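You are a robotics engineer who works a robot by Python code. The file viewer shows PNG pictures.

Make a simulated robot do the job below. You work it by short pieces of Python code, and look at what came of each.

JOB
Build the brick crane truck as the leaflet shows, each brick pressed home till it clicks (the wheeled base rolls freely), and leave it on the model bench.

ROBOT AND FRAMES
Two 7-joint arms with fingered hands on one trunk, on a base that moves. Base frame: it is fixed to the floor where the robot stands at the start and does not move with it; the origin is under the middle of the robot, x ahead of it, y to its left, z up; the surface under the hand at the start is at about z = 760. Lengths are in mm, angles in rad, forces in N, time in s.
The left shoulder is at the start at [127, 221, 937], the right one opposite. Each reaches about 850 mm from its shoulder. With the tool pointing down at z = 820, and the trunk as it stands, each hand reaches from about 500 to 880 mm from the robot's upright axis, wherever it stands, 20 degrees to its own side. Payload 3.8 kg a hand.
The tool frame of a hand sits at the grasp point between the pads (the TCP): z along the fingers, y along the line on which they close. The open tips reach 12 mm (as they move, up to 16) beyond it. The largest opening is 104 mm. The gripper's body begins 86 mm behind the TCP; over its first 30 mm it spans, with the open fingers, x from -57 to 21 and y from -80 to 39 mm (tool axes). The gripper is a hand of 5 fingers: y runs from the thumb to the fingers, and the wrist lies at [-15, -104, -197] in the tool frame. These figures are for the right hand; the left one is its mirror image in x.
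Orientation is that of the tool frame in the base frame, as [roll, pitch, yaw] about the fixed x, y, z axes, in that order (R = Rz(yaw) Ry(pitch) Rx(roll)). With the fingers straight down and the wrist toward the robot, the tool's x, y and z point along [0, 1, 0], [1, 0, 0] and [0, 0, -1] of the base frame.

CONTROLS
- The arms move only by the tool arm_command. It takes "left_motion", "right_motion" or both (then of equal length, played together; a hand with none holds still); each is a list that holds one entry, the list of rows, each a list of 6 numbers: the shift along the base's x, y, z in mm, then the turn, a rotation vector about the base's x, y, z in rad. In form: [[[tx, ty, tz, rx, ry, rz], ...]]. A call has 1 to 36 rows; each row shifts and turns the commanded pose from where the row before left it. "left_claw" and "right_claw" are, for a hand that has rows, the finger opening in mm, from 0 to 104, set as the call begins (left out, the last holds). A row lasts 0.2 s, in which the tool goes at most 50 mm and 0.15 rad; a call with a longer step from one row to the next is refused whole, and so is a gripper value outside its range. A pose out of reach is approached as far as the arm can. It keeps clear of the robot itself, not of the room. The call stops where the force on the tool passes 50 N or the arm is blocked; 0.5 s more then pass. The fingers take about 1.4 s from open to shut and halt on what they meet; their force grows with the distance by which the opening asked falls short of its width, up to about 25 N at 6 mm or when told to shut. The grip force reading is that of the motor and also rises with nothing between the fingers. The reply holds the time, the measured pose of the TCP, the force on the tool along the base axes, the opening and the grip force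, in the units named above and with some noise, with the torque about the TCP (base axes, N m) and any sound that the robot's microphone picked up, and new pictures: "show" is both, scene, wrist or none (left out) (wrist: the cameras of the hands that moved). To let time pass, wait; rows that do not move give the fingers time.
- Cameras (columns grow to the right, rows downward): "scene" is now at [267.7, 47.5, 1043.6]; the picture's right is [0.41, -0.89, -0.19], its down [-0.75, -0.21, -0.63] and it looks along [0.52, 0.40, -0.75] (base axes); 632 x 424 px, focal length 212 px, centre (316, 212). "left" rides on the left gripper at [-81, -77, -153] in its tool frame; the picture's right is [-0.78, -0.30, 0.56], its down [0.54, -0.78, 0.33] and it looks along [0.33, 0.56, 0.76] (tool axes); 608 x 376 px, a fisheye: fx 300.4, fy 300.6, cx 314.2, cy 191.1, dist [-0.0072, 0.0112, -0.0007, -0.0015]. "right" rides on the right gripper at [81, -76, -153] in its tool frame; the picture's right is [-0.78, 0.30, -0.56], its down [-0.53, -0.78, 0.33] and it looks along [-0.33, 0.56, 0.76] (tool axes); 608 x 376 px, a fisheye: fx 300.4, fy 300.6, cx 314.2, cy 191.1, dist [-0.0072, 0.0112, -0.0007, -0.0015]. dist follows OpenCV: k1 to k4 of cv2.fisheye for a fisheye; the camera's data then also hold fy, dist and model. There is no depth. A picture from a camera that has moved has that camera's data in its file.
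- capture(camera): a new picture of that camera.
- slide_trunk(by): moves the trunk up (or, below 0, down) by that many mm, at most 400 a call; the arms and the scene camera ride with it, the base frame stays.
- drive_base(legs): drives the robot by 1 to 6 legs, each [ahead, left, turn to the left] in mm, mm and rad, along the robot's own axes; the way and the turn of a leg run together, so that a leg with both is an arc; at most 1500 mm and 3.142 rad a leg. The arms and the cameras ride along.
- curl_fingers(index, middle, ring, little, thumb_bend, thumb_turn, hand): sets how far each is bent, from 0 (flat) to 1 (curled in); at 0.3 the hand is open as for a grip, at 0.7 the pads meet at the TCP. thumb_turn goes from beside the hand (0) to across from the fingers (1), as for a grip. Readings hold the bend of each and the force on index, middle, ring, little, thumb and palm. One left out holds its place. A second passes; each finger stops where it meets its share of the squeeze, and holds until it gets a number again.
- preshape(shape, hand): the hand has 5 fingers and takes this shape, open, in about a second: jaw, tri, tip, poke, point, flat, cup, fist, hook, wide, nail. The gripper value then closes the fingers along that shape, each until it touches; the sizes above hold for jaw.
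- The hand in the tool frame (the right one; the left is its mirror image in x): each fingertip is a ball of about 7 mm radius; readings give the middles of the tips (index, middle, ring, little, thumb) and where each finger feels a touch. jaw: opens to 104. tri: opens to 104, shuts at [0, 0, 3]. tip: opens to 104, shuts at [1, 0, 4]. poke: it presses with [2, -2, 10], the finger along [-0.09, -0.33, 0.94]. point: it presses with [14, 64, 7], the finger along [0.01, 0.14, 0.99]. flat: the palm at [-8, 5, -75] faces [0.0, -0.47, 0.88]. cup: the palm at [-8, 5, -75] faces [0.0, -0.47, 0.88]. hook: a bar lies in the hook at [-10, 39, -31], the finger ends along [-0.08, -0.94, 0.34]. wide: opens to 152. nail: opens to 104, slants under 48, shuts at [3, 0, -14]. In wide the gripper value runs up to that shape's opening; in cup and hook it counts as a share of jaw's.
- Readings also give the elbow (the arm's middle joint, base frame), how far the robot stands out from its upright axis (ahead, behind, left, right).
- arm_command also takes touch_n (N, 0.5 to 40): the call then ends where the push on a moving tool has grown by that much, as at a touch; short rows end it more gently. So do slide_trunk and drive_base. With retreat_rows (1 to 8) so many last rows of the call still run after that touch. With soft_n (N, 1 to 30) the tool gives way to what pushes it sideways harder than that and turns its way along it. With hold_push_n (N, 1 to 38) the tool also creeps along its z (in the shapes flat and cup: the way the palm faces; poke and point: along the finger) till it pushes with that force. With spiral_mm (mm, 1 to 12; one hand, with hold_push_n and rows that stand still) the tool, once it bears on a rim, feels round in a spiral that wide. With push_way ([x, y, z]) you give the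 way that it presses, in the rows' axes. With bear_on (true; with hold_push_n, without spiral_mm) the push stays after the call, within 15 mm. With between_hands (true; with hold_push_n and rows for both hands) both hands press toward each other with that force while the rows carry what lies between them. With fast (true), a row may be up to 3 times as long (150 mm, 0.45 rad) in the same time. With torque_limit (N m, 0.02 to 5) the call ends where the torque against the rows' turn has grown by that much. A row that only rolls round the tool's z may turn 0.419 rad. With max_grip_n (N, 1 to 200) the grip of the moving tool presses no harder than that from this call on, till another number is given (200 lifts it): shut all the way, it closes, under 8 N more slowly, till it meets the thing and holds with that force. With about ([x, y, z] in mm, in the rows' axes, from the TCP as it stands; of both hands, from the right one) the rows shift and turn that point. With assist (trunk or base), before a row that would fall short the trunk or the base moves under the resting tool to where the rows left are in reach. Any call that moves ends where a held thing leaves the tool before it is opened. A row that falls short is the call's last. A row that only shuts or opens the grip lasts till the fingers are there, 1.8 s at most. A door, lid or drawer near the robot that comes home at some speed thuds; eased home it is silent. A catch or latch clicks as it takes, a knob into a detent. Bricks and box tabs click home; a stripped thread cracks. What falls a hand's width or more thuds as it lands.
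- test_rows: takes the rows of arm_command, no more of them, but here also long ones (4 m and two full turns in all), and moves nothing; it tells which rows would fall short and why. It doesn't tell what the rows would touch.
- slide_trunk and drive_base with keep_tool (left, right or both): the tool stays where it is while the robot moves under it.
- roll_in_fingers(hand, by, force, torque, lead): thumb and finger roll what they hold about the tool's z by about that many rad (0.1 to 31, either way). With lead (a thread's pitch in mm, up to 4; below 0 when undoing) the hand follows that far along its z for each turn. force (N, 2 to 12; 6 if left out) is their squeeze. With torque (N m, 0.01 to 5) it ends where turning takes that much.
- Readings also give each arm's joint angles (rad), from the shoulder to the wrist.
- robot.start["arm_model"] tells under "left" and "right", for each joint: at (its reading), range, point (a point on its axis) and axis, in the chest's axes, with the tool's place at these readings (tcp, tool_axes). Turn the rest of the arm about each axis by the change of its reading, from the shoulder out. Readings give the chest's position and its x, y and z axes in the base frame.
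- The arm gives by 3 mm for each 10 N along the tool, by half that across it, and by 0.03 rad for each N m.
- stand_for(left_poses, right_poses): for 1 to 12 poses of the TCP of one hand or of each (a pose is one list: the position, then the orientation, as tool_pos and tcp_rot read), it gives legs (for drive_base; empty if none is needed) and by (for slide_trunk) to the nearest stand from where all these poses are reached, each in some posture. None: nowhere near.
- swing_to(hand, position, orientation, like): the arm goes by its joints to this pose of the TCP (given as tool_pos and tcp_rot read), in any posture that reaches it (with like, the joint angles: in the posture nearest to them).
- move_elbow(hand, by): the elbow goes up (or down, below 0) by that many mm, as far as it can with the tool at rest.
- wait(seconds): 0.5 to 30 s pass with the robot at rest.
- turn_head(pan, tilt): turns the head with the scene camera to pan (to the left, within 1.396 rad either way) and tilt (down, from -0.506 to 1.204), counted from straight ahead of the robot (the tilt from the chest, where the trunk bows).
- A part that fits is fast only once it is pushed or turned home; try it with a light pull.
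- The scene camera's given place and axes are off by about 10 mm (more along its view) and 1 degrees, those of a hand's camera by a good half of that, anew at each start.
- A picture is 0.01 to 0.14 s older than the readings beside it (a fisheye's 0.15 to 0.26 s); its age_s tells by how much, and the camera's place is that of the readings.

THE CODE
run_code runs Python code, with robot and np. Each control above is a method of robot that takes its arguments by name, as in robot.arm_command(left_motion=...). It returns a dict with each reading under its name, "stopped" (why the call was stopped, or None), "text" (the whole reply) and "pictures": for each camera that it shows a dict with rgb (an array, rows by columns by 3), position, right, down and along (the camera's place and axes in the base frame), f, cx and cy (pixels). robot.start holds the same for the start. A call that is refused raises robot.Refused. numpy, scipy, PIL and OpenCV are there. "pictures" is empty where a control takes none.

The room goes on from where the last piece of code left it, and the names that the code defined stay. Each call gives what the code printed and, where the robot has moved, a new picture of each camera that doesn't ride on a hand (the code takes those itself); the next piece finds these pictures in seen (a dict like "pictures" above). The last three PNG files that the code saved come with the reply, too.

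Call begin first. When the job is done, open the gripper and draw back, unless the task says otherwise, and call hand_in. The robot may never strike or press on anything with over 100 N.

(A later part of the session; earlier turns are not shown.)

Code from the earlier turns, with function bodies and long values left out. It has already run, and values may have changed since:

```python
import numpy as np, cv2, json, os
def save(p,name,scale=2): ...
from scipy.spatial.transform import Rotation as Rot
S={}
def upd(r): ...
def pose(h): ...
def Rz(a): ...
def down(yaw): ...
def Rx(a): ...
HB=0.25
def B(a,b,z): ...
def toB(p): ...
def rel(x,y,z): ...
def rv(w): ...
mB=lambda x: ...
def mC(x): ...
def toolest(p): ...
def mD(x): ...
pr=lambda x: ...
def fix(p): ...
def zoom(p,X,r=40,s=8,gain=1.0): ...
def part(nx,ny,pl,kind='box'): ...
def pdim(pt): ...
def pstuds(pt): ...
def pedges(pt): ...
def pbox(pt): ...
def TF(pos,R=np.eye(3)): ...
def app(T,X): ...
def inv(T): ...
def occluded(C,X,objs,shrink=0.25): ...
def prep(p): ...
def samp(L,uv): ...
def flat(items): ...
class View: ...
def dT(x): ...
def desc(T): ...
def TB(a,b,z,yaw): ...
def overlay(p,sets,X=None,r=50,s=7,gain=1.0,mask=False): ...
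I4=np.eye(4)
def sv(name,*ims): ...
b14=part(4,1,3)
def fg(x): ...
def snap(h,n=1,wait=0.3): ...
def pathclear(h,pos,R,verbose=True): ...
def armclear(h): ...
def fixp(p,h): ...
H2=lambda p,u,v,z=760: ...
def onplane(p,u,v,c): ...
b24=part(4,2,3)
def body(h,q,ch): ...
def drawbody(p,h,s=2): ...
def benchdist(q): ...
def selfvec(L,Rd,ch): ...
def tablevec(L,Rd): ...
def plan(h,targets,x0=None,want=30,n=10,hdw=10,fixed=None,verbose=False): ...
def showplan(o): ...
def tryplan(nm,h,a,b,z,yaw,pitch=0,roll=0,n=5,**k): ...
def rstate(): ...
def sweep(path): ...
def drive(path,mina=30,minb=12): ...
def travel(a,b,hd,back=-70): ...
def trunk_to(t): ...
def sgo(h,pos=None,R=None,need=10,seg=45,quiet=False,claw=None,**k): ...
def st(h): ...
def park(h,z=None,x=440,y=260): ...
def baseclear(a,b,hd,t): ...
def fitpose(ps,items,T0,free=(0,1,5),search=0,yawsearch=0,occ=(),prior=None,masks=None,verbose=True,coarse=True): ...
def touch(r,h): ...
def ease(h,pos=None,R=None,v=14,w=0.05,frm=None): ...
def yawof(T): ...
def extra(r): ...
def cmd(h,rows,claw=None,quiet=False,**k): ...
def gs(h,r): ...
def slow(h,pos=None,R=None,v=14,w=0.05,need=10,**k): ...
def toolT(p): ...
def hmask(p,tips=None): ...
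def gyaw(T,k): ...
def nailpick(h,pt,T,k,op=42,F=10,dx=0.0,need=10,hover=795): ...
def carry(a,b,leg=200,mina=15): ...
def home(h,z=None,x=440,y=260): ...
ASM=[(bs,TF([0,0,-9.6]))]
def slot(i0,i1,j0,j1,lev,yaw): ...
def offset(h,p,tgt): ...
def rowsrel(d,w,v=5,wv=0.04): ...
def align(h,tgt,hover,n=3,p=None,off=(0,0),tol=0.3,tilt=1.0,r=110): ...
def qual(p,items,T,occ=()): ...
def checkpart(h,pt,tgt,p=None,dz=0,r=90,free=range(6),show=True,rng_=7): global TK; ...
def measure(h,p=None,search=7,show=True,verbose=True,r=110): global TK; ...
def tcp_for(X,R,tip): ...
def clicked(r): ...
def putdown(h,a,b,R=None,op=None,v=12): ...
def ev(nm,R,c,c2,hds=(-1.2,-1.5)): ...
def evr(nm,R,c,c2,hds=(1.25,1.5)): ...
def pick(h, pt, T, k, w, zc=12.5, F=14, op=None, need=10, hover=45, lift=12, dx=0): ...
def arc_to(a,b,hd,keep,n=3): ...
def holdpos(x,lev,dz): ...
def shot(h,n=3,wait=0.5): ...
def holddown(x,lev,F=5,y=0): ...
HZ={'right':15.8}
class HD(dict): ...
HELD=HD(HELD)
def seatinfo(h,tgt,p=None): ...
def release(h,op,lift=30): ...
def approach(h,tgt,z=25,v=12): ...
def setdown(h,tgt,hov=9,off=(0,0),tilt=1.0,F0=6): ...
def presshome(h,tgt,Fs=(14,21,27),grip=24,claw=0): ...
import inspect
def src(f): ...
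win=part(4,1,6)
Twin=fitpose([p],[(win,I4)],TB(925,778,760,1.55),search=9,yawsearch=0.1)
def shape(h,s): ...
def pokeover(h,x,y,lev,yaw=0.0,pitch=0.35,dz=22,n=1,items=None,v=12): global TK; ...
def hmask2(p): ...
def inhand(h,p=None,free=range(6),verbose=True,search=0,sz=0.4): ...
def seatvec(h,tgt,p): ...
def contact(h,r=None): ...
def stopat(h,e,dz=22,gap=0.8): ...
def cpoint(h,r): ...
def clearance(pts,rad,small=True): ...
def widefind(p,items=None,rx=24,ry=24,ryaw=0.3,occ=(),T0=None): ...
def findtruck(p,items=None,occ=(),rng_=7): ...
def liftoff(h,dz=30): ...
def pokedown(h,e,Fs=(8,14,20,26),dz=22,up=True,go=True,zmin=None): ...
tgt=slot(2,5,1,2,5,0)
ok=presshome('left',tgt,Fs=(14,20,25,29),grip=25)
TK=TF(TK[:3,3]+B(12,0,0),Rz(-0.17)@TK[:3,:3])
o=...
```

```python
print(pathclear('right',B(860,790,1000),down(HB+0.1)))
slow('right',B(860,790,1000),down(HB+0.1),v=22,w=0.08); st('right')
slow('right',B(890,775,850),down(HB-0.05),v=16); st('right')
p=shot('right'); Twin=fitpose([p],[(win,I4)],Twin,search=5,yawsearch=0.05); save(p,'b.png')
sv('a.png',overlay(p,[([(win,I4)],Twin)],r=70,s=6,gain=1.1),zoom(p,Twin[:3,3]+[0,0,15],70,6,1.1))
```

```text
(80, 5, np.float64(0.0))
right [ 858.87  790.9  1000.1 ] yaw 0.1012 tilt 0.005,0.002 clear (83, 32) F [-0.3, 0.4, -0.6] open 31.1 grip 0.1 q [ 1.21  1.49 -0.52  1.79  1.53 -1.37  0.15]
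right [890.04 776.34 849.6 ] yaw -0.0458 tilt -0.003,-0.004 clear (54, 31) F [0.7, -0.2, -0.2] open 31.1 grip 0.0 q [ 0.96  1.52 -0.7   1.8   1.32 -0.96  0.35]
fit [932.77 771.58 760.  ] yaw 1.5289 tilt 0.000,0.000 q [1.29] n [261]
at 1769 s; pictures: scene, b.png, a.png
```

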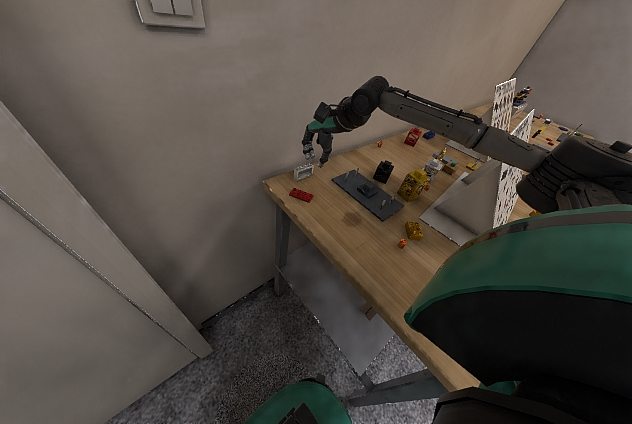

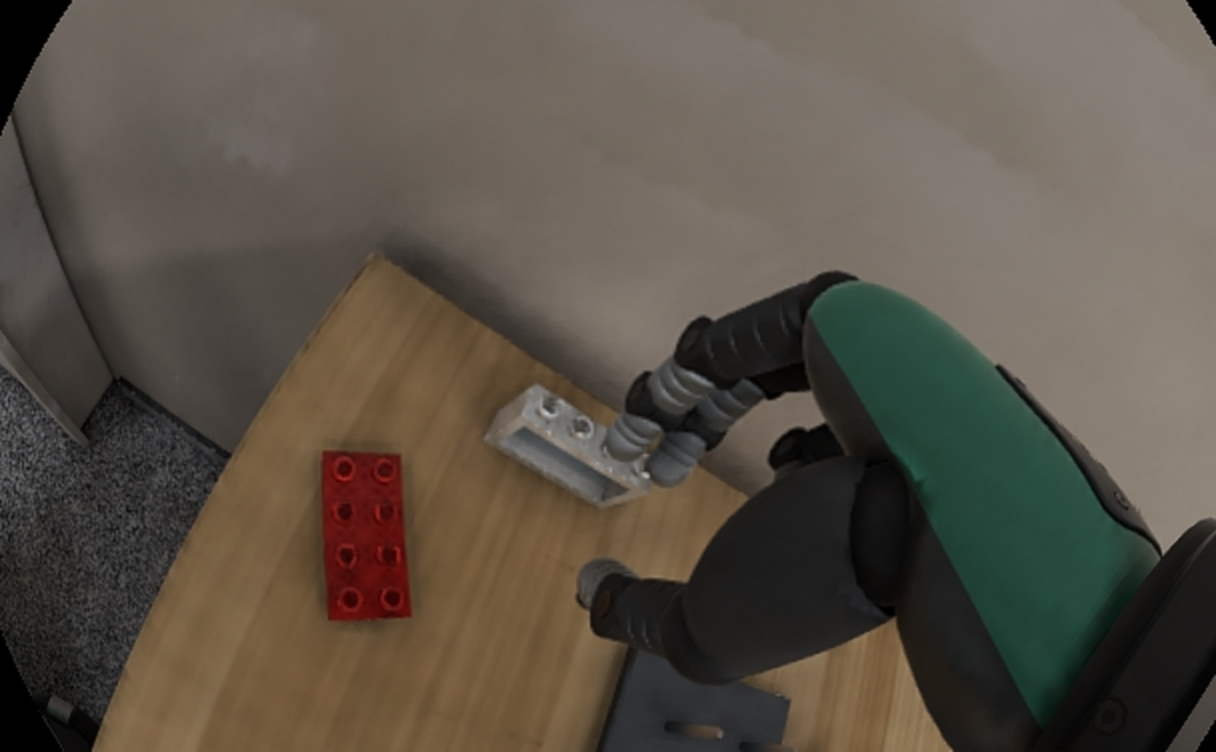

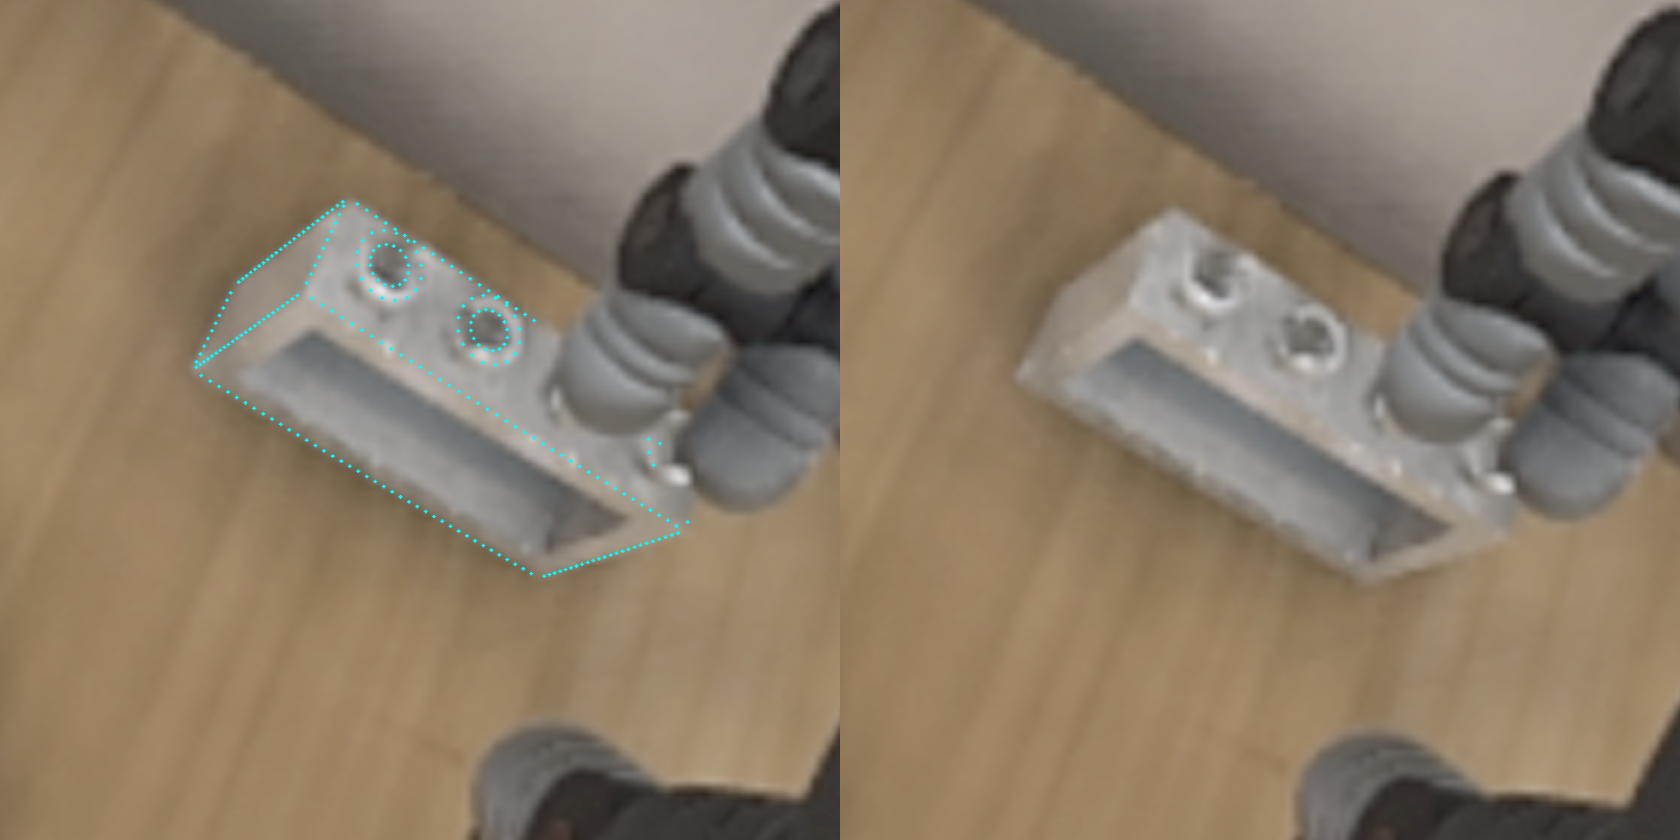

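```python
r=slow('right',np.r_[Twin[:2,3],826],down(gyaw(Twin,-1)),v=8,need=4,touch_n=2.5,claw=29); print(r['stopped']); st('right')
assert not r['stopped']
HZ.pop('right',None)
Th=pick('right',win,Twin,-1,16,zc=34,F=12,op=29,need=4,hover=60,lift=10); st('right')
```

```text
None
right [932.   771.71 826.2 ] yaw -0.0448 tilt 0.002,0.006 clear (10, 31) F [-0.5, -0.1, -0.2] open 29.9 grip 0.1 q [ 1.01  1.3  -0.7   1.61  1.22 -1.03  0.27]
fit [933.18 771.55 760.  ] yaw 1.5408 tilt 0.000,0.000 q [1.34] n [256]
t1777.7 [932.7 773.5 797.8] F[-0.08,-0.06,0.06] M[0.0,-0.01,0.02] open 11.8 ff[5.9,5.3,11.0] touch [[9.2,5.7,4.1],[-9.0,5.9,3.8],[-0.1,-9.9,1.8]] 
in hand [-1.23 -1.67 37.4 ] change [1.07 0.99 0.05] [ 0.014 -0.031  0.015] q 1.51 | world [931.52 771.37 769.61] yaw 1.5728 tilt 0.014,-0.031
right [933.16 772.24 806.9 ] yaw -0.0258 tilt 0.002,0.006 clear (10, 32) F [0.7, 1.0, -0.2] open 11.2 grip 12.0 q [ 1.03  1.3  -0.77  1.59  1.23 -0.97  0.26]
at 1781 s; pictures: scene, a.png
```

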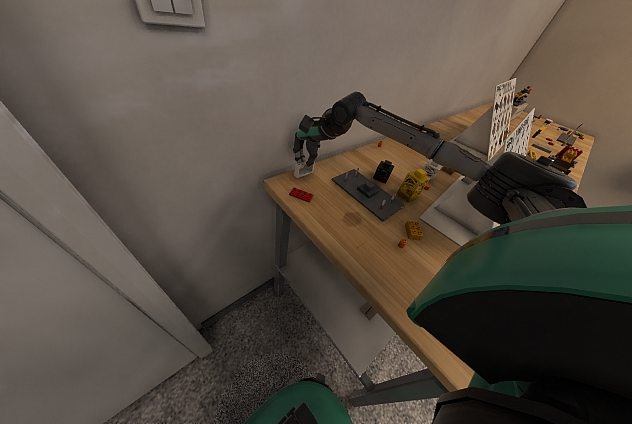

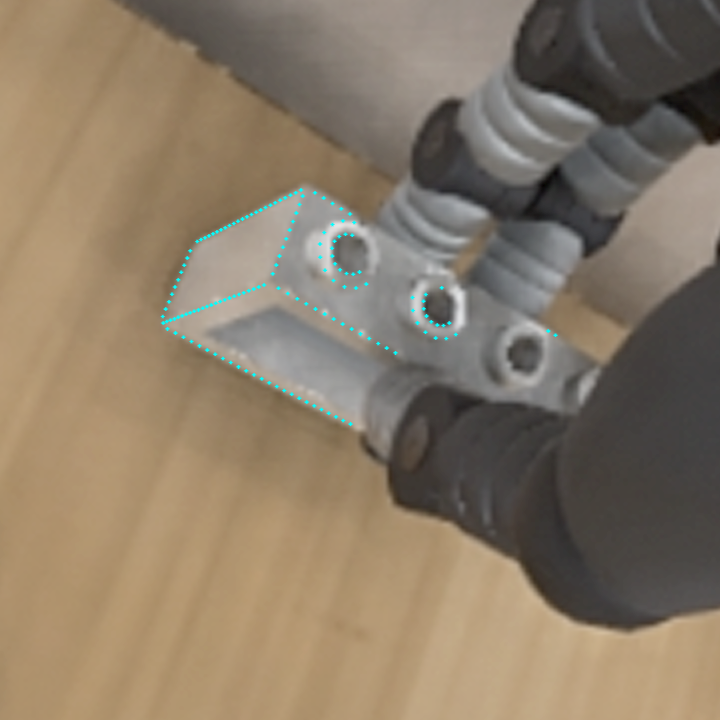

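```python
slow('right',B(915,775,822),v=6,need=4)
slow('right',B(780,810,822),down(HB+0.6),v=12,w=0.05); st('right')
print(pathclear('right',B(770,815,798),down(HB+1.2)))
slow('right',B(770,815,815),down(HB+1.2),v=12,w=0.05); st('right')
p,T=inhand('right')
w=Rot.from_matrix(Rz(yawof(T))@T[:3,:3].T).as_rotvec()
Twin=putdown('right',770,815,R=rv(w)@pose('right')[1],op=30); st('right')
```

```text
right [781.2  808.46 823.1 ] yaw 0.6002 tilt -0.001,0.001 clear (95, 15) F [1.1, 0.0, -0.7] open 11.3 grip 11.5 q [ 0.98  1.88 -0.98  1.99  2.11 -0.71 -0.7 ]
(66, 13, np.float64(0.0))
right [769.34 813.76 813.5 ] yaw 1.2042 tilt 0.000,0.004 clear (69, 13) F [0.5, -0.9, -0.5] open 12.2 grip 12.4 q [ 1.04  1.69 -0.98  1.78  2.25 -1.14 -1.32]
in hand [-1.73 -2.36 37.4 ] change [-0.49  0.7   0.01] [ 0.027 -0.001 -0.006] q 1.45 | world [769.7  810.78 776.63] yaw 2.7967 tilt 0.039,-0.029
fit [768.31 814.44 760.  ] yaw 2.7686 tilt 0.000,0.000 q [1.51] n [256]
right [766.59 816.73 837.7 ] yaw 1.2044 tilt -0.030,-0.039 clear (73, 14) F [0.3, -0.5, 0.9] open 30.9 grip 0.1 q [ 1.06  1.75 -0.97  1.81  2.33 -1.13 -1.35]
at 1801 s; pictures: scene
```

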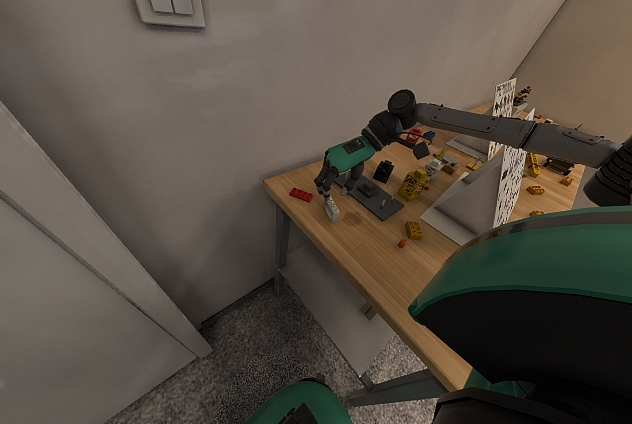

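```python
slow('right',B(766,816,865),v=10); shape('right','tip'); cmd('right',[[0]*6]*3,claw=80,quiet=True)
slow('right',B(768,805,850),down(HB-0.373),v=12,w=0.08); st('right')
p=shot('right'); Twin=fitpose([p],[(win,I4)],Twin,search=3)
sv('a.png',overlay(p,[([(win,I4)],Twin)],r=70,s=6,gain=1.1),zoom(p,Twin[:3,3]+[0,0,15],70,6,1.1))
```

```text
right [769.4  805.49 848.1 ] yaw -0.3758 tilt 0.000,-0.002 clear (102, 33) F [0.4, 1.1, 0.0] open 81.5 grip 0.1 q [ 0.54  2.23 -0.63  2.34  1.14 -0.6   1.28]
fit [767.6  814.61 760.  ] yaw 2.7708 tilt 0.000,0.000 q [1.54] n [350]
at 1810 s; pictures: scene, a.png
```

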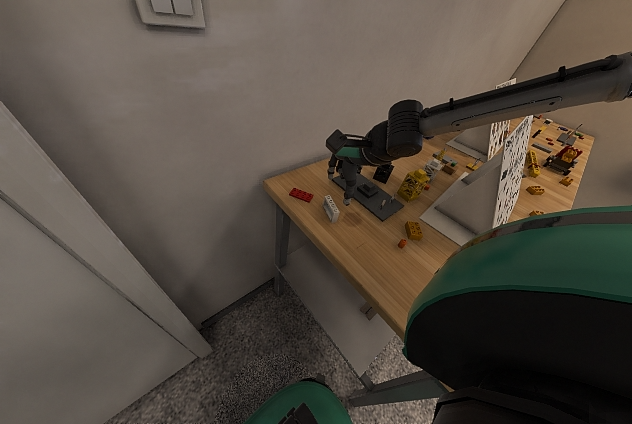

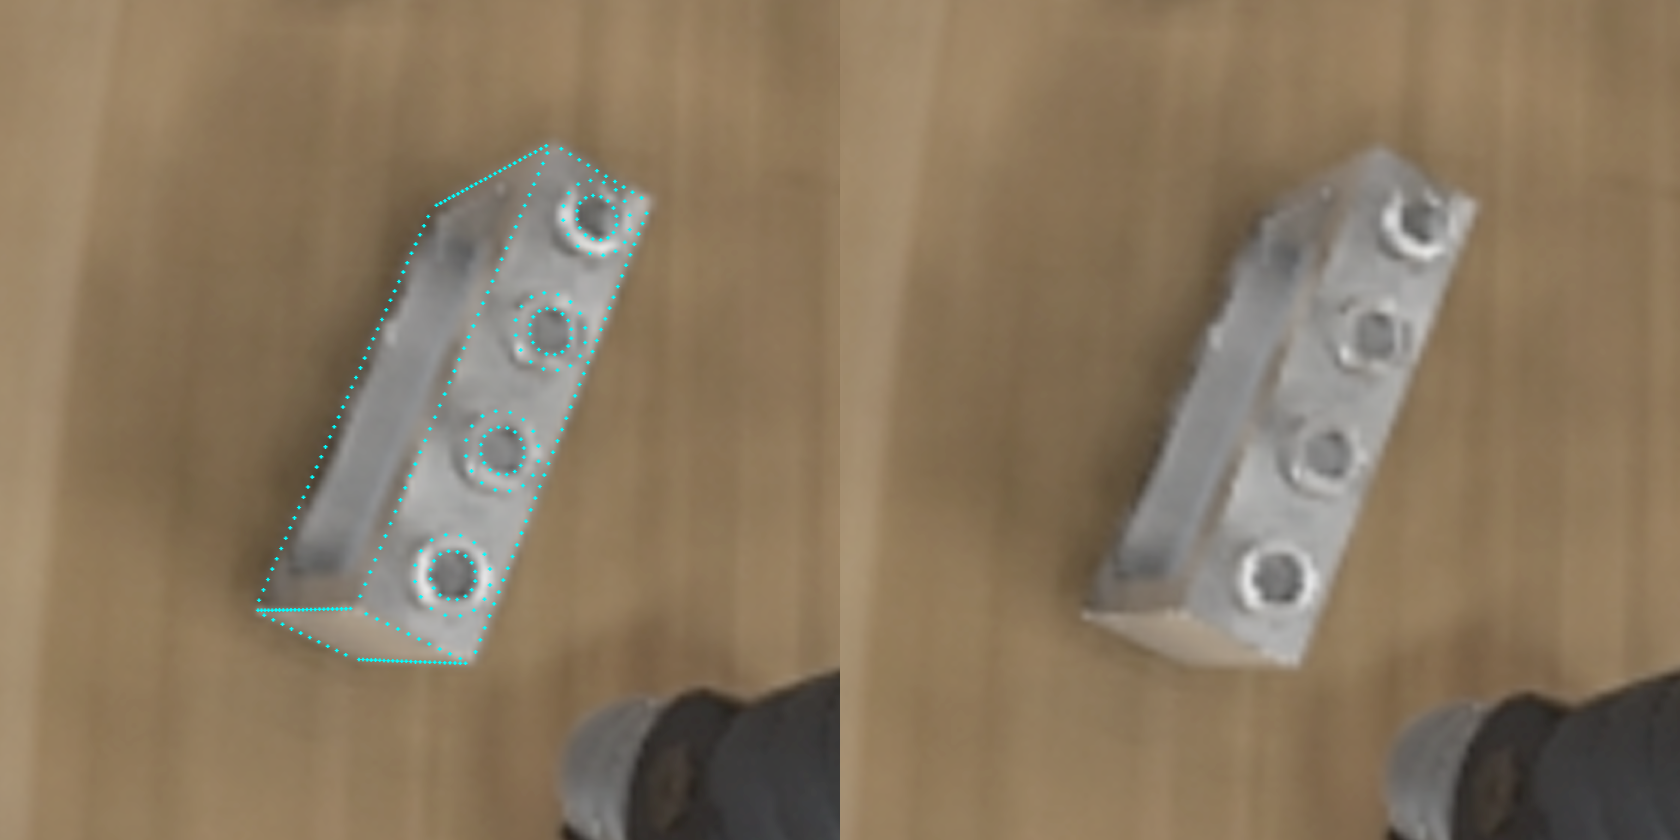

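```python
def pick(h,pt,T,k,w,zc=12.5,F=14,op=None,need=10,hover=45,lift=12,dx=0,tol=0.5):
    op=op or min(w+16,104); fr=(0,1) if pt['kind']=='round' else (0,1,5)
    slow(h,np.r_[T[:2,3],760+hover],down(gyaw(T,k)),v=18,w=0.07,claw=op,need=need)
    p=shot(h); T=fitpose([p],[(pt,I4)],T,free=fr,search=3); R=down(gyaw(T,k))
    g=T[:3,3]+[0,0,zc]-R@[dx,0,3.8]; d=g-p['tool'][0]; wv=Rot.from_matrix(R@p['tool'][1].T).as_rotvec()
    cmd(h,rowsrel(d*[1,1,0]+[0,0,-5],wv,v=6),quiet=True)
    r=cmd(h,rowsrel(np.array([0,0,d[2]+5]),np.zeros(3),v=5),touch_n=3,quiet=True)
    if r['stopped']: gs(h,r); raise RuntimeError('touch on the way down')
    for it in range(3):
        p=shot(h); T=fitpose([p],[(pt,I4)],T,free=fr,search=2,verbose=False); R=down(gyaw(T,k))
        d=T[:3,3]+[0,0,zc]-R@[dx,0,3.8]-p['tool'][0]; dt=R.T@d; print('  grip err (tool axes)',dt.round(2))
        if it==2 or (abs(dt[0])<tol and abs(dt[1])<1.5 and abs(dt[2])<1.0): break
        cmd(h,rowsrel(d,np.zeros(3)),quiet=True)
    r=cmd(h,[[0]*6]*7,claw=max(0,w-20),max_grip_n=F)
    p=shot(h); T=fitpose([p],[(pt,I4)],T,free=fr,search=2,verbose=False); HELD[h]=(pt,inv(toolT(p))@T); HZ.pop(h,None)
    r=cmd(h,rowsrel(np.array([0,0,lift]),np.zeros(3),v=3),quiet=True)
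    p,Th=inhand(h,free=range(6) if pt['kind']!='round' else (0,1,2)); sv('a.png',overlay(p,[([(pt,I4)],Th)],r=90,s=4,gain=1.3)); return Th
print(S['right_fingertips'])
Th=pick('right',win,Twin,2,64,zc=24,F=13,op=78,hover=62,dx=0.2); st('right')
```

```text
[[0.4, 46.5, 3.5], [-8.0, -4.0, -47.2], [-25.4, -7.2, -55.0], [-35.4, -7.8, -62.3], [0.5, -47.9, 3.4]]
fit [766.87 814.14 760.  ] yaw 2.7617 tilt 0.000,0.000 q [1.31] n [350]
  grip err (tool axes) [ 0.12 -0.68  0.16]
t1816.9 [769.1 813.1 788. ] F[-0.02,-0.07,-0.24] M[-0.03,0.01,-0.01] open 57.8 ff[12.3,0.0,12.4] touch [[0.6,30.9,3.9],-,[-0.4,-32.6,2.4]] 
in hand [ 0.83  0.2  27.89] change [-0.77 -0.26  0.07] [-0.009  0.017  0.008] q 1.1 | world [768.18 815.87 771.74] yaw 2.7784 tilt -0.007,0.018
right [767.65 815.22 799.3 ] yaw -0.3738 tilt -0.001,-0.003 clear (76, 33) F [0.0, -0.3, 0.0] open 57.7 grip 13.3 q [ 0.51  2.07 -0.69  2.34  0.87 -0.67  1.43]
at 1820 s; pictures: scene, a.png
```

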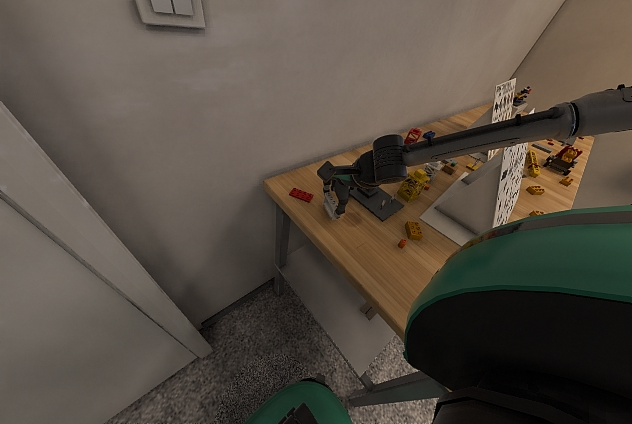

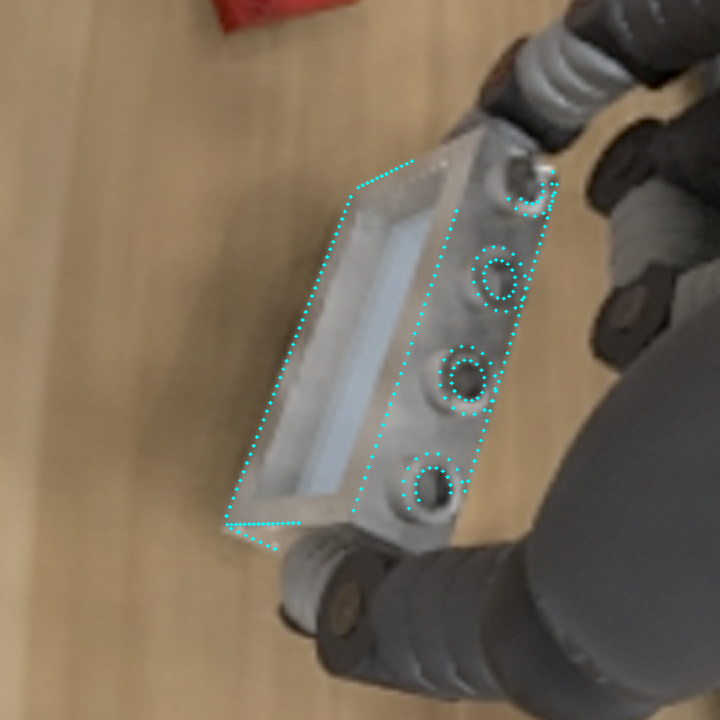

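```python
slow('right',B(800,815,850),down(HB+0.0),v=8,w=0.04); st('right'); p,T=inhand('right')
print(sweep([(-105,1228,0),(-105,200,0)]))
carry(-105,1228); carry(-105,200,leg=350); st('right'); p,T=inhand('right')
slow('right',B(355,-213,900),v=8)
arc_to(-190,-150,0.0,'right',n=3); st('right'); p,T=inhand('right')
```

```text
right [797.8  814.85 849.5 ] yaw -0.0008 tilt -0.002,-0.001 clear (109, 33) F [0.2, -0.2, -0.9] open 57.7 grip 12.7 q [ 0.38  2.27 -0.54  2.18  1.64 -0.31  0.53]
in hand [ 0.73  0.03 27.94] change [ 0.17  0.1  -0.04] [ 0.005 -0.002  0.006] q 1.12 | world [798.3  815.32 821.41] yaw -3.1256 tilt -0.002,0.014
(71, 72)
stand [-107.27 1227.4    -0.02  144.  ]
stand [-105.22  201.5    -0.02  145.  ]
right [ 344.86 -212.84  850.9 ] yaw -0.0018 tilt -0.003,0.001 clear (237, 31) F [-0.4, -0.1, 0.0] open 57.7 grip 13.2 q [ 0.38  2.27 -0.54  2.18  1.64 -0.31  0.53]
in hand [-2.09  1.29 27.99] change [-1.2   2.84 -0.06] [0.063 0.027 0.008] q 1.32 | world [ 345.13 -215.27  821.62] yaw -3.1178 tilt 0.061,0.040
[-132.76   78.28   -0.01  145.  ] [ 356. -215.  901.]  [] (318, 32) (250, 31)
[-163.75  -27.34   -0.01  145.  ] [ 356. -215.  901.]  [] (348, 32) (250, 31)
[-186.9  -154.77    0.01  145.  ] [ 356. -213.  902.]  [] (378, 33) (253, 31)
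right [ 355.51 -213.18  901.7 ] yaw -0.0058 tilt -0.004,-0.001 clear (253, 31) F [0.1, -0.2, -0.4] open 57.7 grip 13.3 q [-0.68  2.57  1.02  1.99  1.31 -1.08  1.48]
in hand [-2.05  1.89 27.98] change [-0.61 -0.03 -0.  ] [0.001 0.014 0.01 ] q 1.29 | world [ 357.62 -215.87  873.19] yaw -3.1106 tilt 0.065,0.054
at 1850 s; pictures: scene
```

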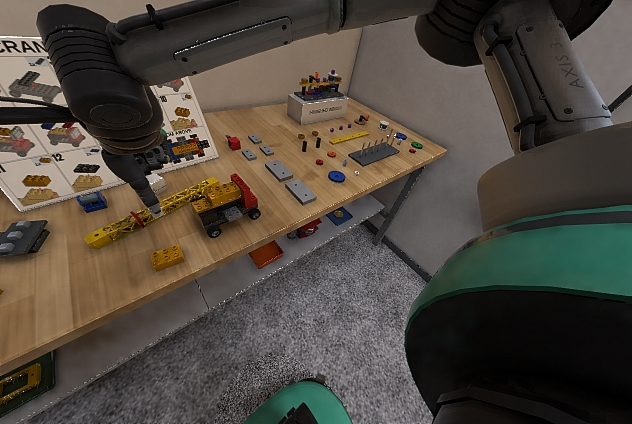

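```python
print(toB(np.array(S['right_elbow'])))
for i in range(3):
    r=upd(robot.move_elbow(hand='right',by=-90)); print(r['stopped'],extra(r),toB(np.array(S['right_elbow']))); st('right')
p,T=inhand('right'); sv('a.png',overlay(p,[([(win,I4)],T)],r=90,s=4,gain=1.1))
```

```text
[ 111.848 -509.408 1196.2  ]
None [] [ 131.12  -535.383 1107.9  ]
right [ 356.54 -214.79  901.6 ] yaw -0.0058 tilt -0.004,-0.002 clear (251, 31) F [0.1, 1.2, -0.1] open 57.7 grip 12.9 q [-1.07  2.45  1.44  1.99  1.12 -1.36  1.37]
None ['right hand out of reach, approached as far as the arm can: row 1'] [ 135.177 -534.046 1093.   ]
right [ 356.54 -214.79  900.4 ] yaw -0.0058 tilt -0.002,-0.001 clear (253, 31) F [0.7, 0.8, 0.9] open 57.7 grip 13.0 q [-1.13  2.45  1.5   1.99  1.09 -1.4   1.35]
None ['right hand out of reach, approached as far as the arm can: row 1'] [ 135.177 -534.046 1093.   ]
right [ 356.33 -214.84  900.1 ] yaw -0.0058 tilt -0.004,-0.001 clear (253, 31) F [-0.1, -0.1, -1.4] open 57.7 grip 12.6 q [-1.13  2.45  1.5   1.99  1.09 -1.4   1.35]
in hand [-2.07  2.44 28.03] change [-0.54  0.04 -0.09] [-0.001  0.013  0.008] q 1.32 | world [ 358.85 -216.71  872.25] yaw -3.1014 tilt 0.065,0.067
at 1853 s; pictures: scene, a.png
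```

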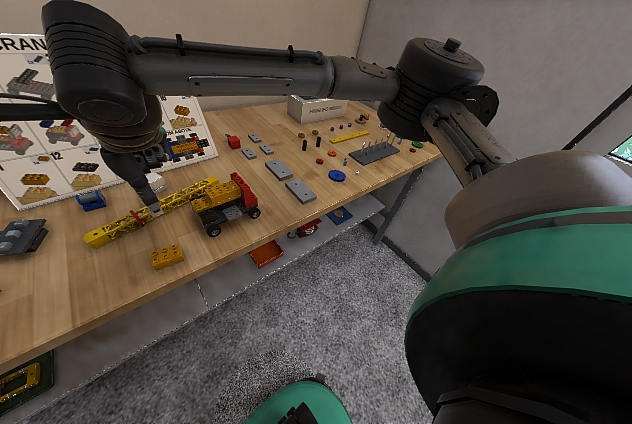

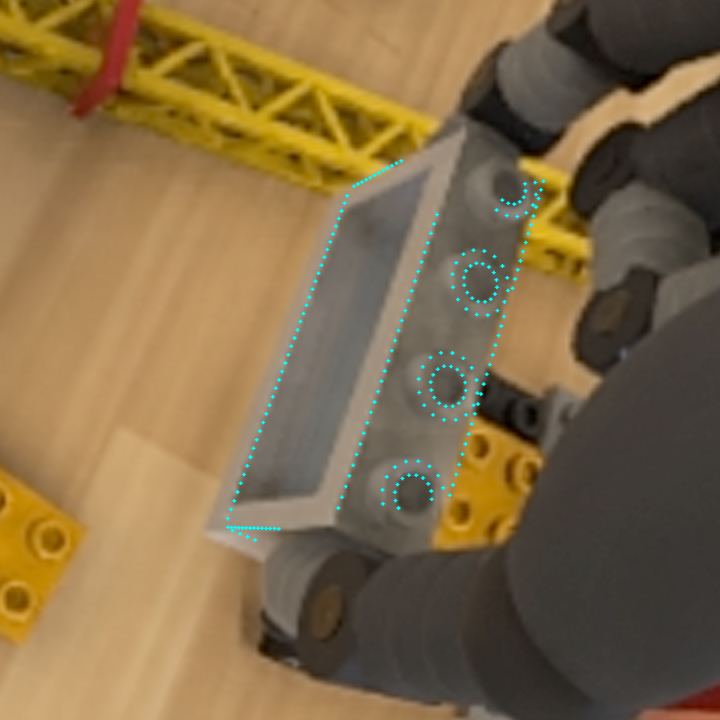

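```python
import itertools
def refit(h,p,xs=(-3,-1.5,0,1.5,3),ys=(-1.5,0,1.5),Tt0=None,rolls=(0,)):
    pt,Tt=HELD[h]; Tt0=Tt if Tt0 is None else Tt0; q=dict(p); q['_m']=hmask2(p); out=[]
    for x,y,ro in itertools.product(xs,ys,rolls):
        HELD[h]=(pt,TF([x,y,0])@Tt0@TF([0,0,0],Rx(ro))); _,T=inhand(h,p,verbose=False); v=View(q,[(pt,I4)],T,())
        out.append((v.score(T),HELD[h][1]))
    out.sort(key=lambda o:-o[0]); HELD[h]=(pt,out[0][1]); print([(round(o[0]),o[1][:3,3].round(1).tolist()) for o in out[::3]])
    return inhand(h,p)
R0=HELD['right'][1][:3,:3]; Rup=np.round(R0)
p,T=refit('right',p,xs=(0,1.5,3,4),ys=(-1,0.5),Tt0=TF([0,0,27.9],Rup))
sv('a.png',overlay(p,[([(win,I4)],T)],r=90,s=4,gain=1.1))
tgt=slot(7,7,0,3,3,np.pi/2)
print(robot.test_rows(right_motion=[[list(B(16,-190,0))+[0,0,0],[0,0,-60,0,0,0]]])['text'].split('\n')[0])
```

```text
[(364, [0.9, -0.2, 27.9]), (364, [1.0, -0.2, 27.9]), (355, [-2.1, 2.4, 28.0])]
in hand [ 0.88 -0.18 27.93] change [0.03 0.03 0.  ] [ 0.001 -0.001 -0.001] q 1.34 | world [ 356.25 -213.73  872.33] yaw -3.1302 tilt -0.006,0.012
every row is in reach
at 1853 s; pictures: scene, a.png
```

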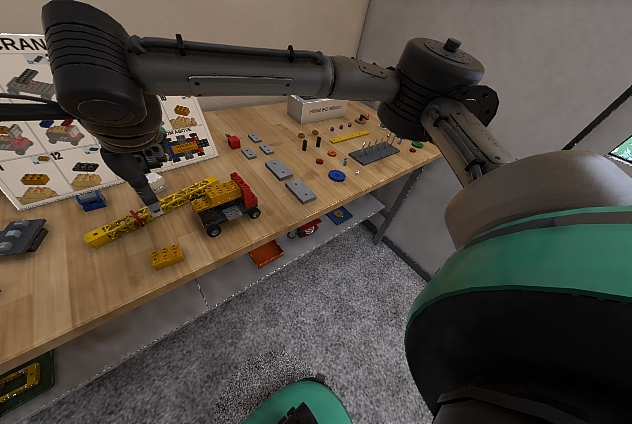

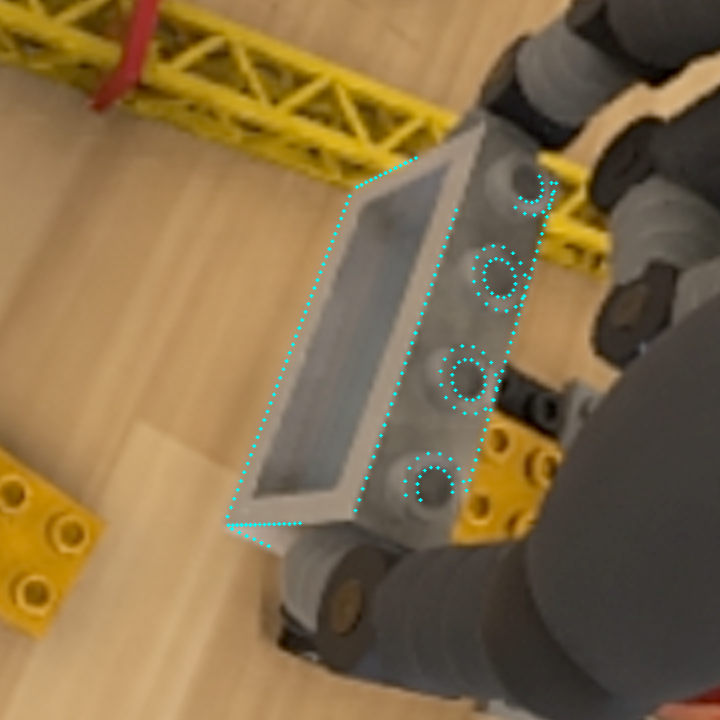

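```python
TW0=HELD['right'][1].copy()
G=TK@TF([6,0,0])@tgt
slow('right',np.r_[G[:2,3],900],down(HB+0.0),v=12); st('right')
p=measure('right',search=14)
p,d,w=align('right',tgt,25,n=1,p=p,off=(5,0),tol=0.5)
p,d,w=align('right',tgt,9,n=1,p=p,off=(3,0),tol=0.5); st('right')
```

```text
right [ 371.26 -399.26  901.2 ] yaw -0.0058 tilt -0.002,-0.001 clear (218, 33) F [0.2, 0.2, 0.7] open 57.3 grip 12.9 q [-0.81  1.97  1.12  2.02  1.24 -1.09  0.96]
Traceback (most recent call last):
  File "code29", line 97, in __init__
    s.p=p; X,Tn,Gi,K=flat(items); W=app(T,X); uv=proj(p,W); m=hmask(p)
                     ~~~~^^^^^^^
  File "code29", line 92, in flat
    for x,t,k in pedges(pt):
                 ~~~~~~^^^^
  File "code29", line 13, in pedges
    X,Y,H=pdim(pt); E=[]
          ~~~~^^^^
  File "code29", line 6, in pdim
    def pdim(pt): return pt['nx']*G['P']/2-G['GAP'],pt['ny']*G['P']/2-G['GAP'],pt['pl']*G['HB']/3
                                  ~^^^^^
IndexError: only integers, slices (`:`), ellipsis (`...`), numpy.newaxis (`None`) and integer or boolean arrays are valid indices
at 1858 s; pictures: scene
```

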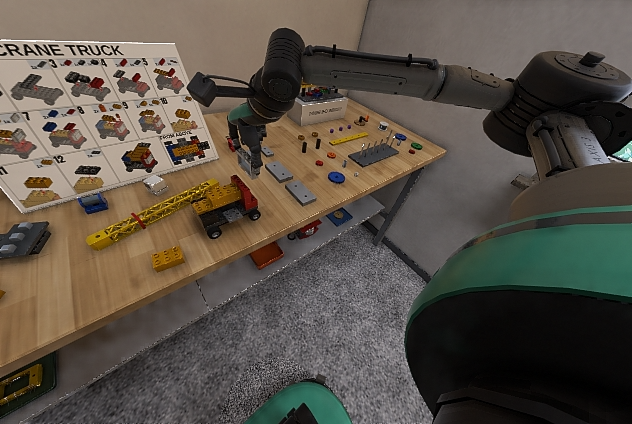

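```python
import linecache
G=dict(P=16.0,HB=19.2,SH=4.4,RO=4.7,RI=2.8,GAP=0.3)
exec(inspect.getsource(pedges).replace("    for x,y in pstuds(pt):","""    if 'frame' in pt:
        fx,z0,z1=pt['frame']
        for yy in(-Y,Y):
            cc=[(-fx,yy,z0),(fx,yy,z0),(fx,yy,z1),(-fx,yy,z1)]
            for i in range(4): line(cc[i],cc[(i+1)%4])
    for x,y in pstuds(pt):"""))
p=shot('right'); q=dict(p); q['_m']=hmask2(p); HELD['right']=(win,TW0); _,T=inhand('right',p)
best=[]
for fx in np.arange(24,30,0.5):
  for z0 in np.arange(3,9,0.75):
    for z1 in np.arange(30,36,0.75):
        w_=dict(win,frame=(fx,z0,z1)); best.append((View(q,[(w_,I4)],T).score(T),fx,z0,z1))
best.sort(reverse=True); print(best[:3]); win['frame']=tuple(best[0][1:])
p=measure('right',p,search=14)
```

```text
in hand [-2.16  2.18 28.06] change [-2.3   3.08 -0.13] [0.073 0.048 0.021] q 1.19 | world [ 373.37 -401.51  873.55] yaw -3.1082 tilt 0.068,0.058
[(np.float64(465.86736823919864), np.float64(27.0), np.float64(3.0), np.float64(30.75)), (np.float64(462.74016518602156), np.float64(27.0), np.float64(3.0), np.float64(31.5)), (np.float64(458.9903855240983), np.float64(27.0), np.float64(3.0), np.float64(30.0))]
in hand [-1.53  1.56 28.02] change [ 0.59 -0.64  0.12] [-0.015 -0.013 -0.006] q 1.31 | world [ 372.76 -400.88  873.59] yaw -3.1148 tilt 0.053,0.046
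truck [ 370.15 -336.36  792.09] yaw -1.5614 tilt 0.000,0.000 q 1.47
at 1858 s; pictures: scene, a.png
```

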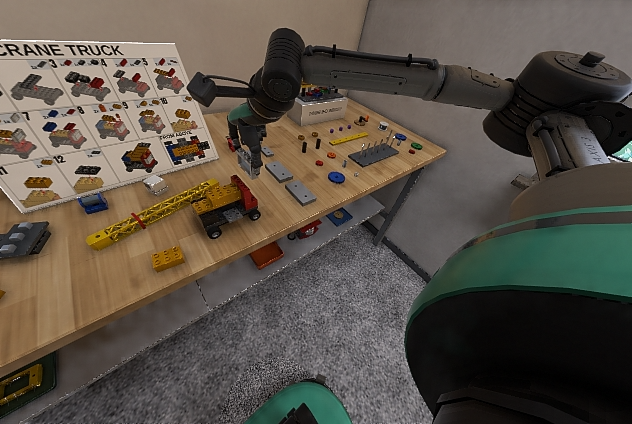

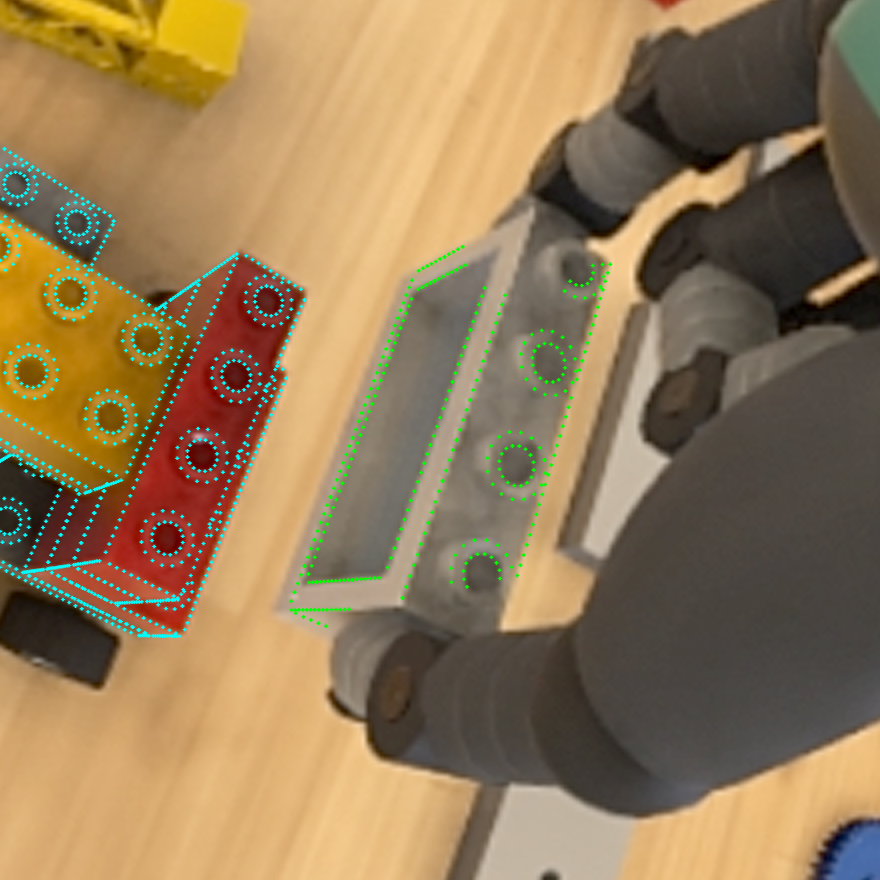

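```python
T=toolT(p)@TW0; best=[]
for fx in np.arange(25,29,0.5):
  for z0 in np.arange(4.5,10,0.5):
    for z1 in np.arange(29,35,0.5):
        w_=dict(win,frame=(fx,z0,z1)); best.append((round(View(q,[(w_,I4)],T).score(T)),fx,z0,z1))
best.sort(reverse=True); print(best[:3]); win['frame']=tuple(best[0][1:])
HELD['right']=(win,TW0)
p=measure('right',p,search=7)
```

```text
[(505, np.float64(27.0), np.float64(6.5), np.float64(32.0)), (505, np.float64(27.0), np.float64(6.5), np.float64(31.5)), (504, np.float64(27.0), np.float64(7.0), np.float64(32.0))]
in hand [ 0.77 -0.24 27.94] change [ 0.06  0.11 -0.  ] [ 0.004 -0.004 -0.005] q 1.41 | world [ 370.97 -398.57  873.67] yaw -3.1356 tilt -0.002,0.007
truck [ 370.15 -336.36  792.09] yaw -1.5614 tilt 0.000,0.000 q 1.47
at 1858 s; pictures: a.png
```

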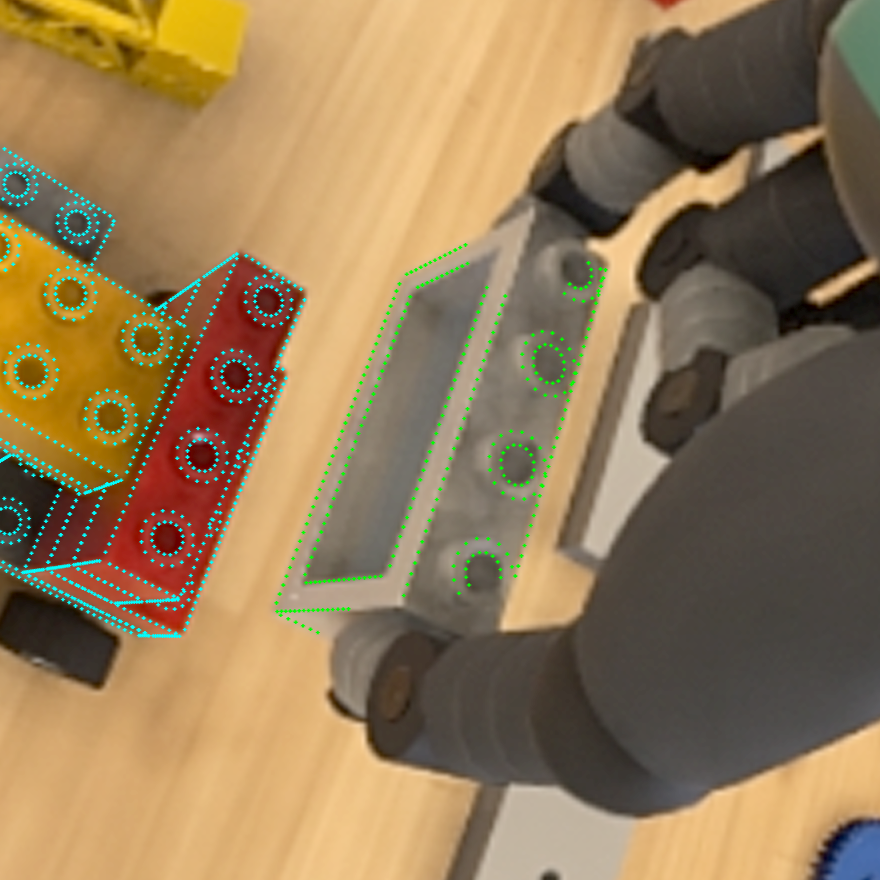

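```python
INOCC=[]
exec(inspect.getsource(inhand).replace("search=search,prior=pr)","search=search,prior=pr,occ=[(a,TK@b) for a,b in INOCC])"))
INOCC=[x for x in ASM if x[0] is b14]
p,d,w=align('right',tgt,25,n=1,p=p,off=(5,0),tol=0.5)
p,d,w=align('right',tgt,9,n=1,p=p,off=(3,0),tol=0.5); st('right')
p,d,w=align('right',tgt,6.5,n=2,p=p,off=(0.3,0),tol=0.35)
```

```text
err [ -0.25   1.21 -37.37] [-0.002  0.007  0.003] truck [ 370.15 -336.36  792.09] yaw -1.5614 ti inhand [ 0.77 -0.24 27.94]
  err [-0.31  0.04  1.18] [ 0.008  0.009 -0.011] truck [ 371.19 -336.36  792.87] yaw -1.5602 ti inhand [ 0.18  0.1  27.97]
  err [ -0.33   2.04 -14.82] [ 0.008  0.009 -0.011] truck [ 371.19 -336.36  792.87] yaw -1.5602 ti inhand [ 0.18  0.1  27.97]
  err [-0.71  2.62  0.1 ] [ 0.036  0.022 -0.017] truck [ 371.4  -336.09  792.  ] yaw -1.5608 ti inhand [-0.88  1.06 28.01]
right [ 372.12 -397.11  848.1 ] yaw -0.0057 tilt 0.005,0.015 clear (181, 33) F [0.4, 0.1, -0.5] open 57.3 grip 13.3 q [-0.87  2.    1.02  2.02  1.14 -0.98  1.04]
  err [-0.74  5.32 -2.4 ] [ 0.036  0.022 -0.017] truck [ 371.4  -336.09  792.  ] yaw -1.5608 ti inhand [-0.88  1.06 28.01]
  err [-0.37  2.57 -0.12] [ 0.003  0.003 -0.001] truck [ 370.51 -333.56  792.23] yaw -1.5611 ti inhand [-0.92  1.42 27.99]
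  err [-0.08  2.7   0.41] [ 0.007 -0.005 -0.001] truck [ 370.53 -331.97  792.2 ] yaw -1.5610 ti inhand [-1.05  1.03 28.  ]
at 1867 s; pictures: scene, a.png
```

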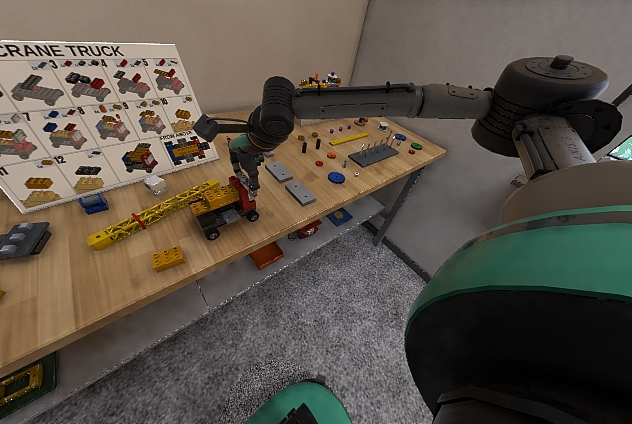

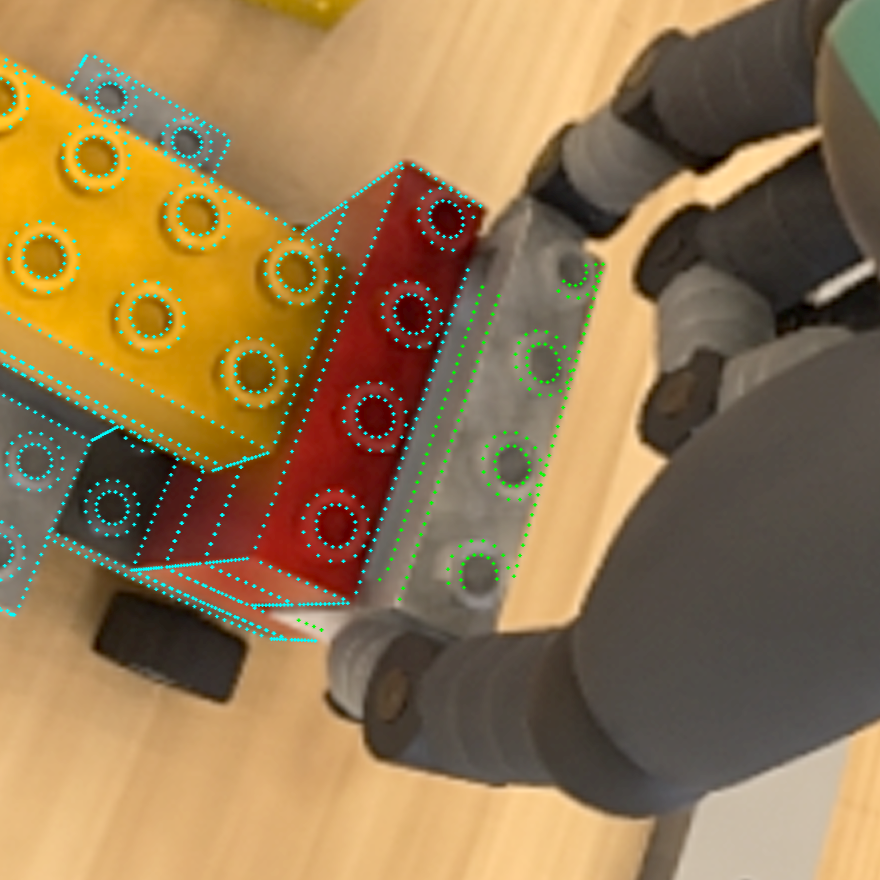

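```python
FREEH=None
exec(inspect.getsource(linecache and inhand).replace("    if pt['kind']=='round'","    if FREEH is not None: free=FREEH\n    if pt['kind']=='round'")) if False else None
def inhand(h,p=None,free=range(6),verbose=True,search=0,sz=0.4):
    p=p or shot(h); pt,Tt=HELD[h]; Ti=inv(toolT(p)); z0=HZ.setdefault(h,Tt[2,3])
    if FREEH is not None: free=FREEH
    if pt['kind']=='round' and len(list(free))==6: free=(0,1,2,3,4)
    pr=(lambda T:12*np.log1p(((Ti@T)[2,3]-z0)**2/sz**2)) if sz else None
    q=dict(p); q['_m']=hmask2(p); oc=[(a,TK@b) for a,b in INOCC]
    T=fitpose([q],[(pt,I4)],toolT(p)@Tt,free=free,verbose=False,search=search,prior=pr,occ=oc); Tn=Ti@T
    d=inv(Tt)@Tn
    if verbose: print('in hand',Tn[:3,3].round(2),'change',d[:3,3].round(2),Rot.from_matrix(d[:3,:3]).as_rotvec().round(3),'q',qual(q,[(pt,I4)],T,oc),'| world',desc(T))
    HELD[h]=(pt,Tn); return p,T
FREEH=(0,1,5); HELD['right']=(win,TW0); HZ['right']=TW0[2,3]
p=measure('right')
p,d,w=align('right',tgt,7,n=1,p=p,off=(2,0),tol=0.35)
p,d,w=align('right',tgt,6.5,n=2,p=p,off=(0.3,0),tol=0.35)
```

```text
in hand [ 1.2  -0.21 27.93] change [ 0.02 -0.32  0.  ] [ 0.    -0.     0.002] q 1.13 | world [ 369.98 -388.72  817.72] yaw 3.1336 tilt -0.049,-0.029
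truck [ 370.47 -331.97  792.25] yaw -1.5609 tilt 0.000,0.000 q 1.45
  err [ 1.06 -1.25  0.73] [-0.049 -0.029  0.019] truck [ 370.47 -331.97  792.25] yaw -1.5609 ti inhand [ 1.2  -0.21 27.93]
  err [-0.09 -0.22  0.28] [-0.005 -0.006  0.007] truck [ 370.69 -331.38  791.61] yaw -1.5593 ti inhand [ 1.36 -0.24 27.93]
  err [-0.11  1.48 -0.22] [-0.005 -0.006  0.007] truck [ 370.69 -331.38  791.61] yaw -1.5593 ti inhand [ 1.36 -0.24 27.93]
  err [ 0.39 -0.03 -0.45] [ 0.004  0.005 -0.002] truck [ 370.64 -330.61  792.36] yaw -1.5603 ti inhand [ 1.34 -0.19 27.93]
  err [ 0.33 -0.21  0.36] [-0.003 -0.002 -0.002] truck [ 369.67 -331.29  792.92] yaw -1.5607 ti inhand [ 1.29 -0.22 27.93]
at 1871 s; pictures: scene, a.png
```

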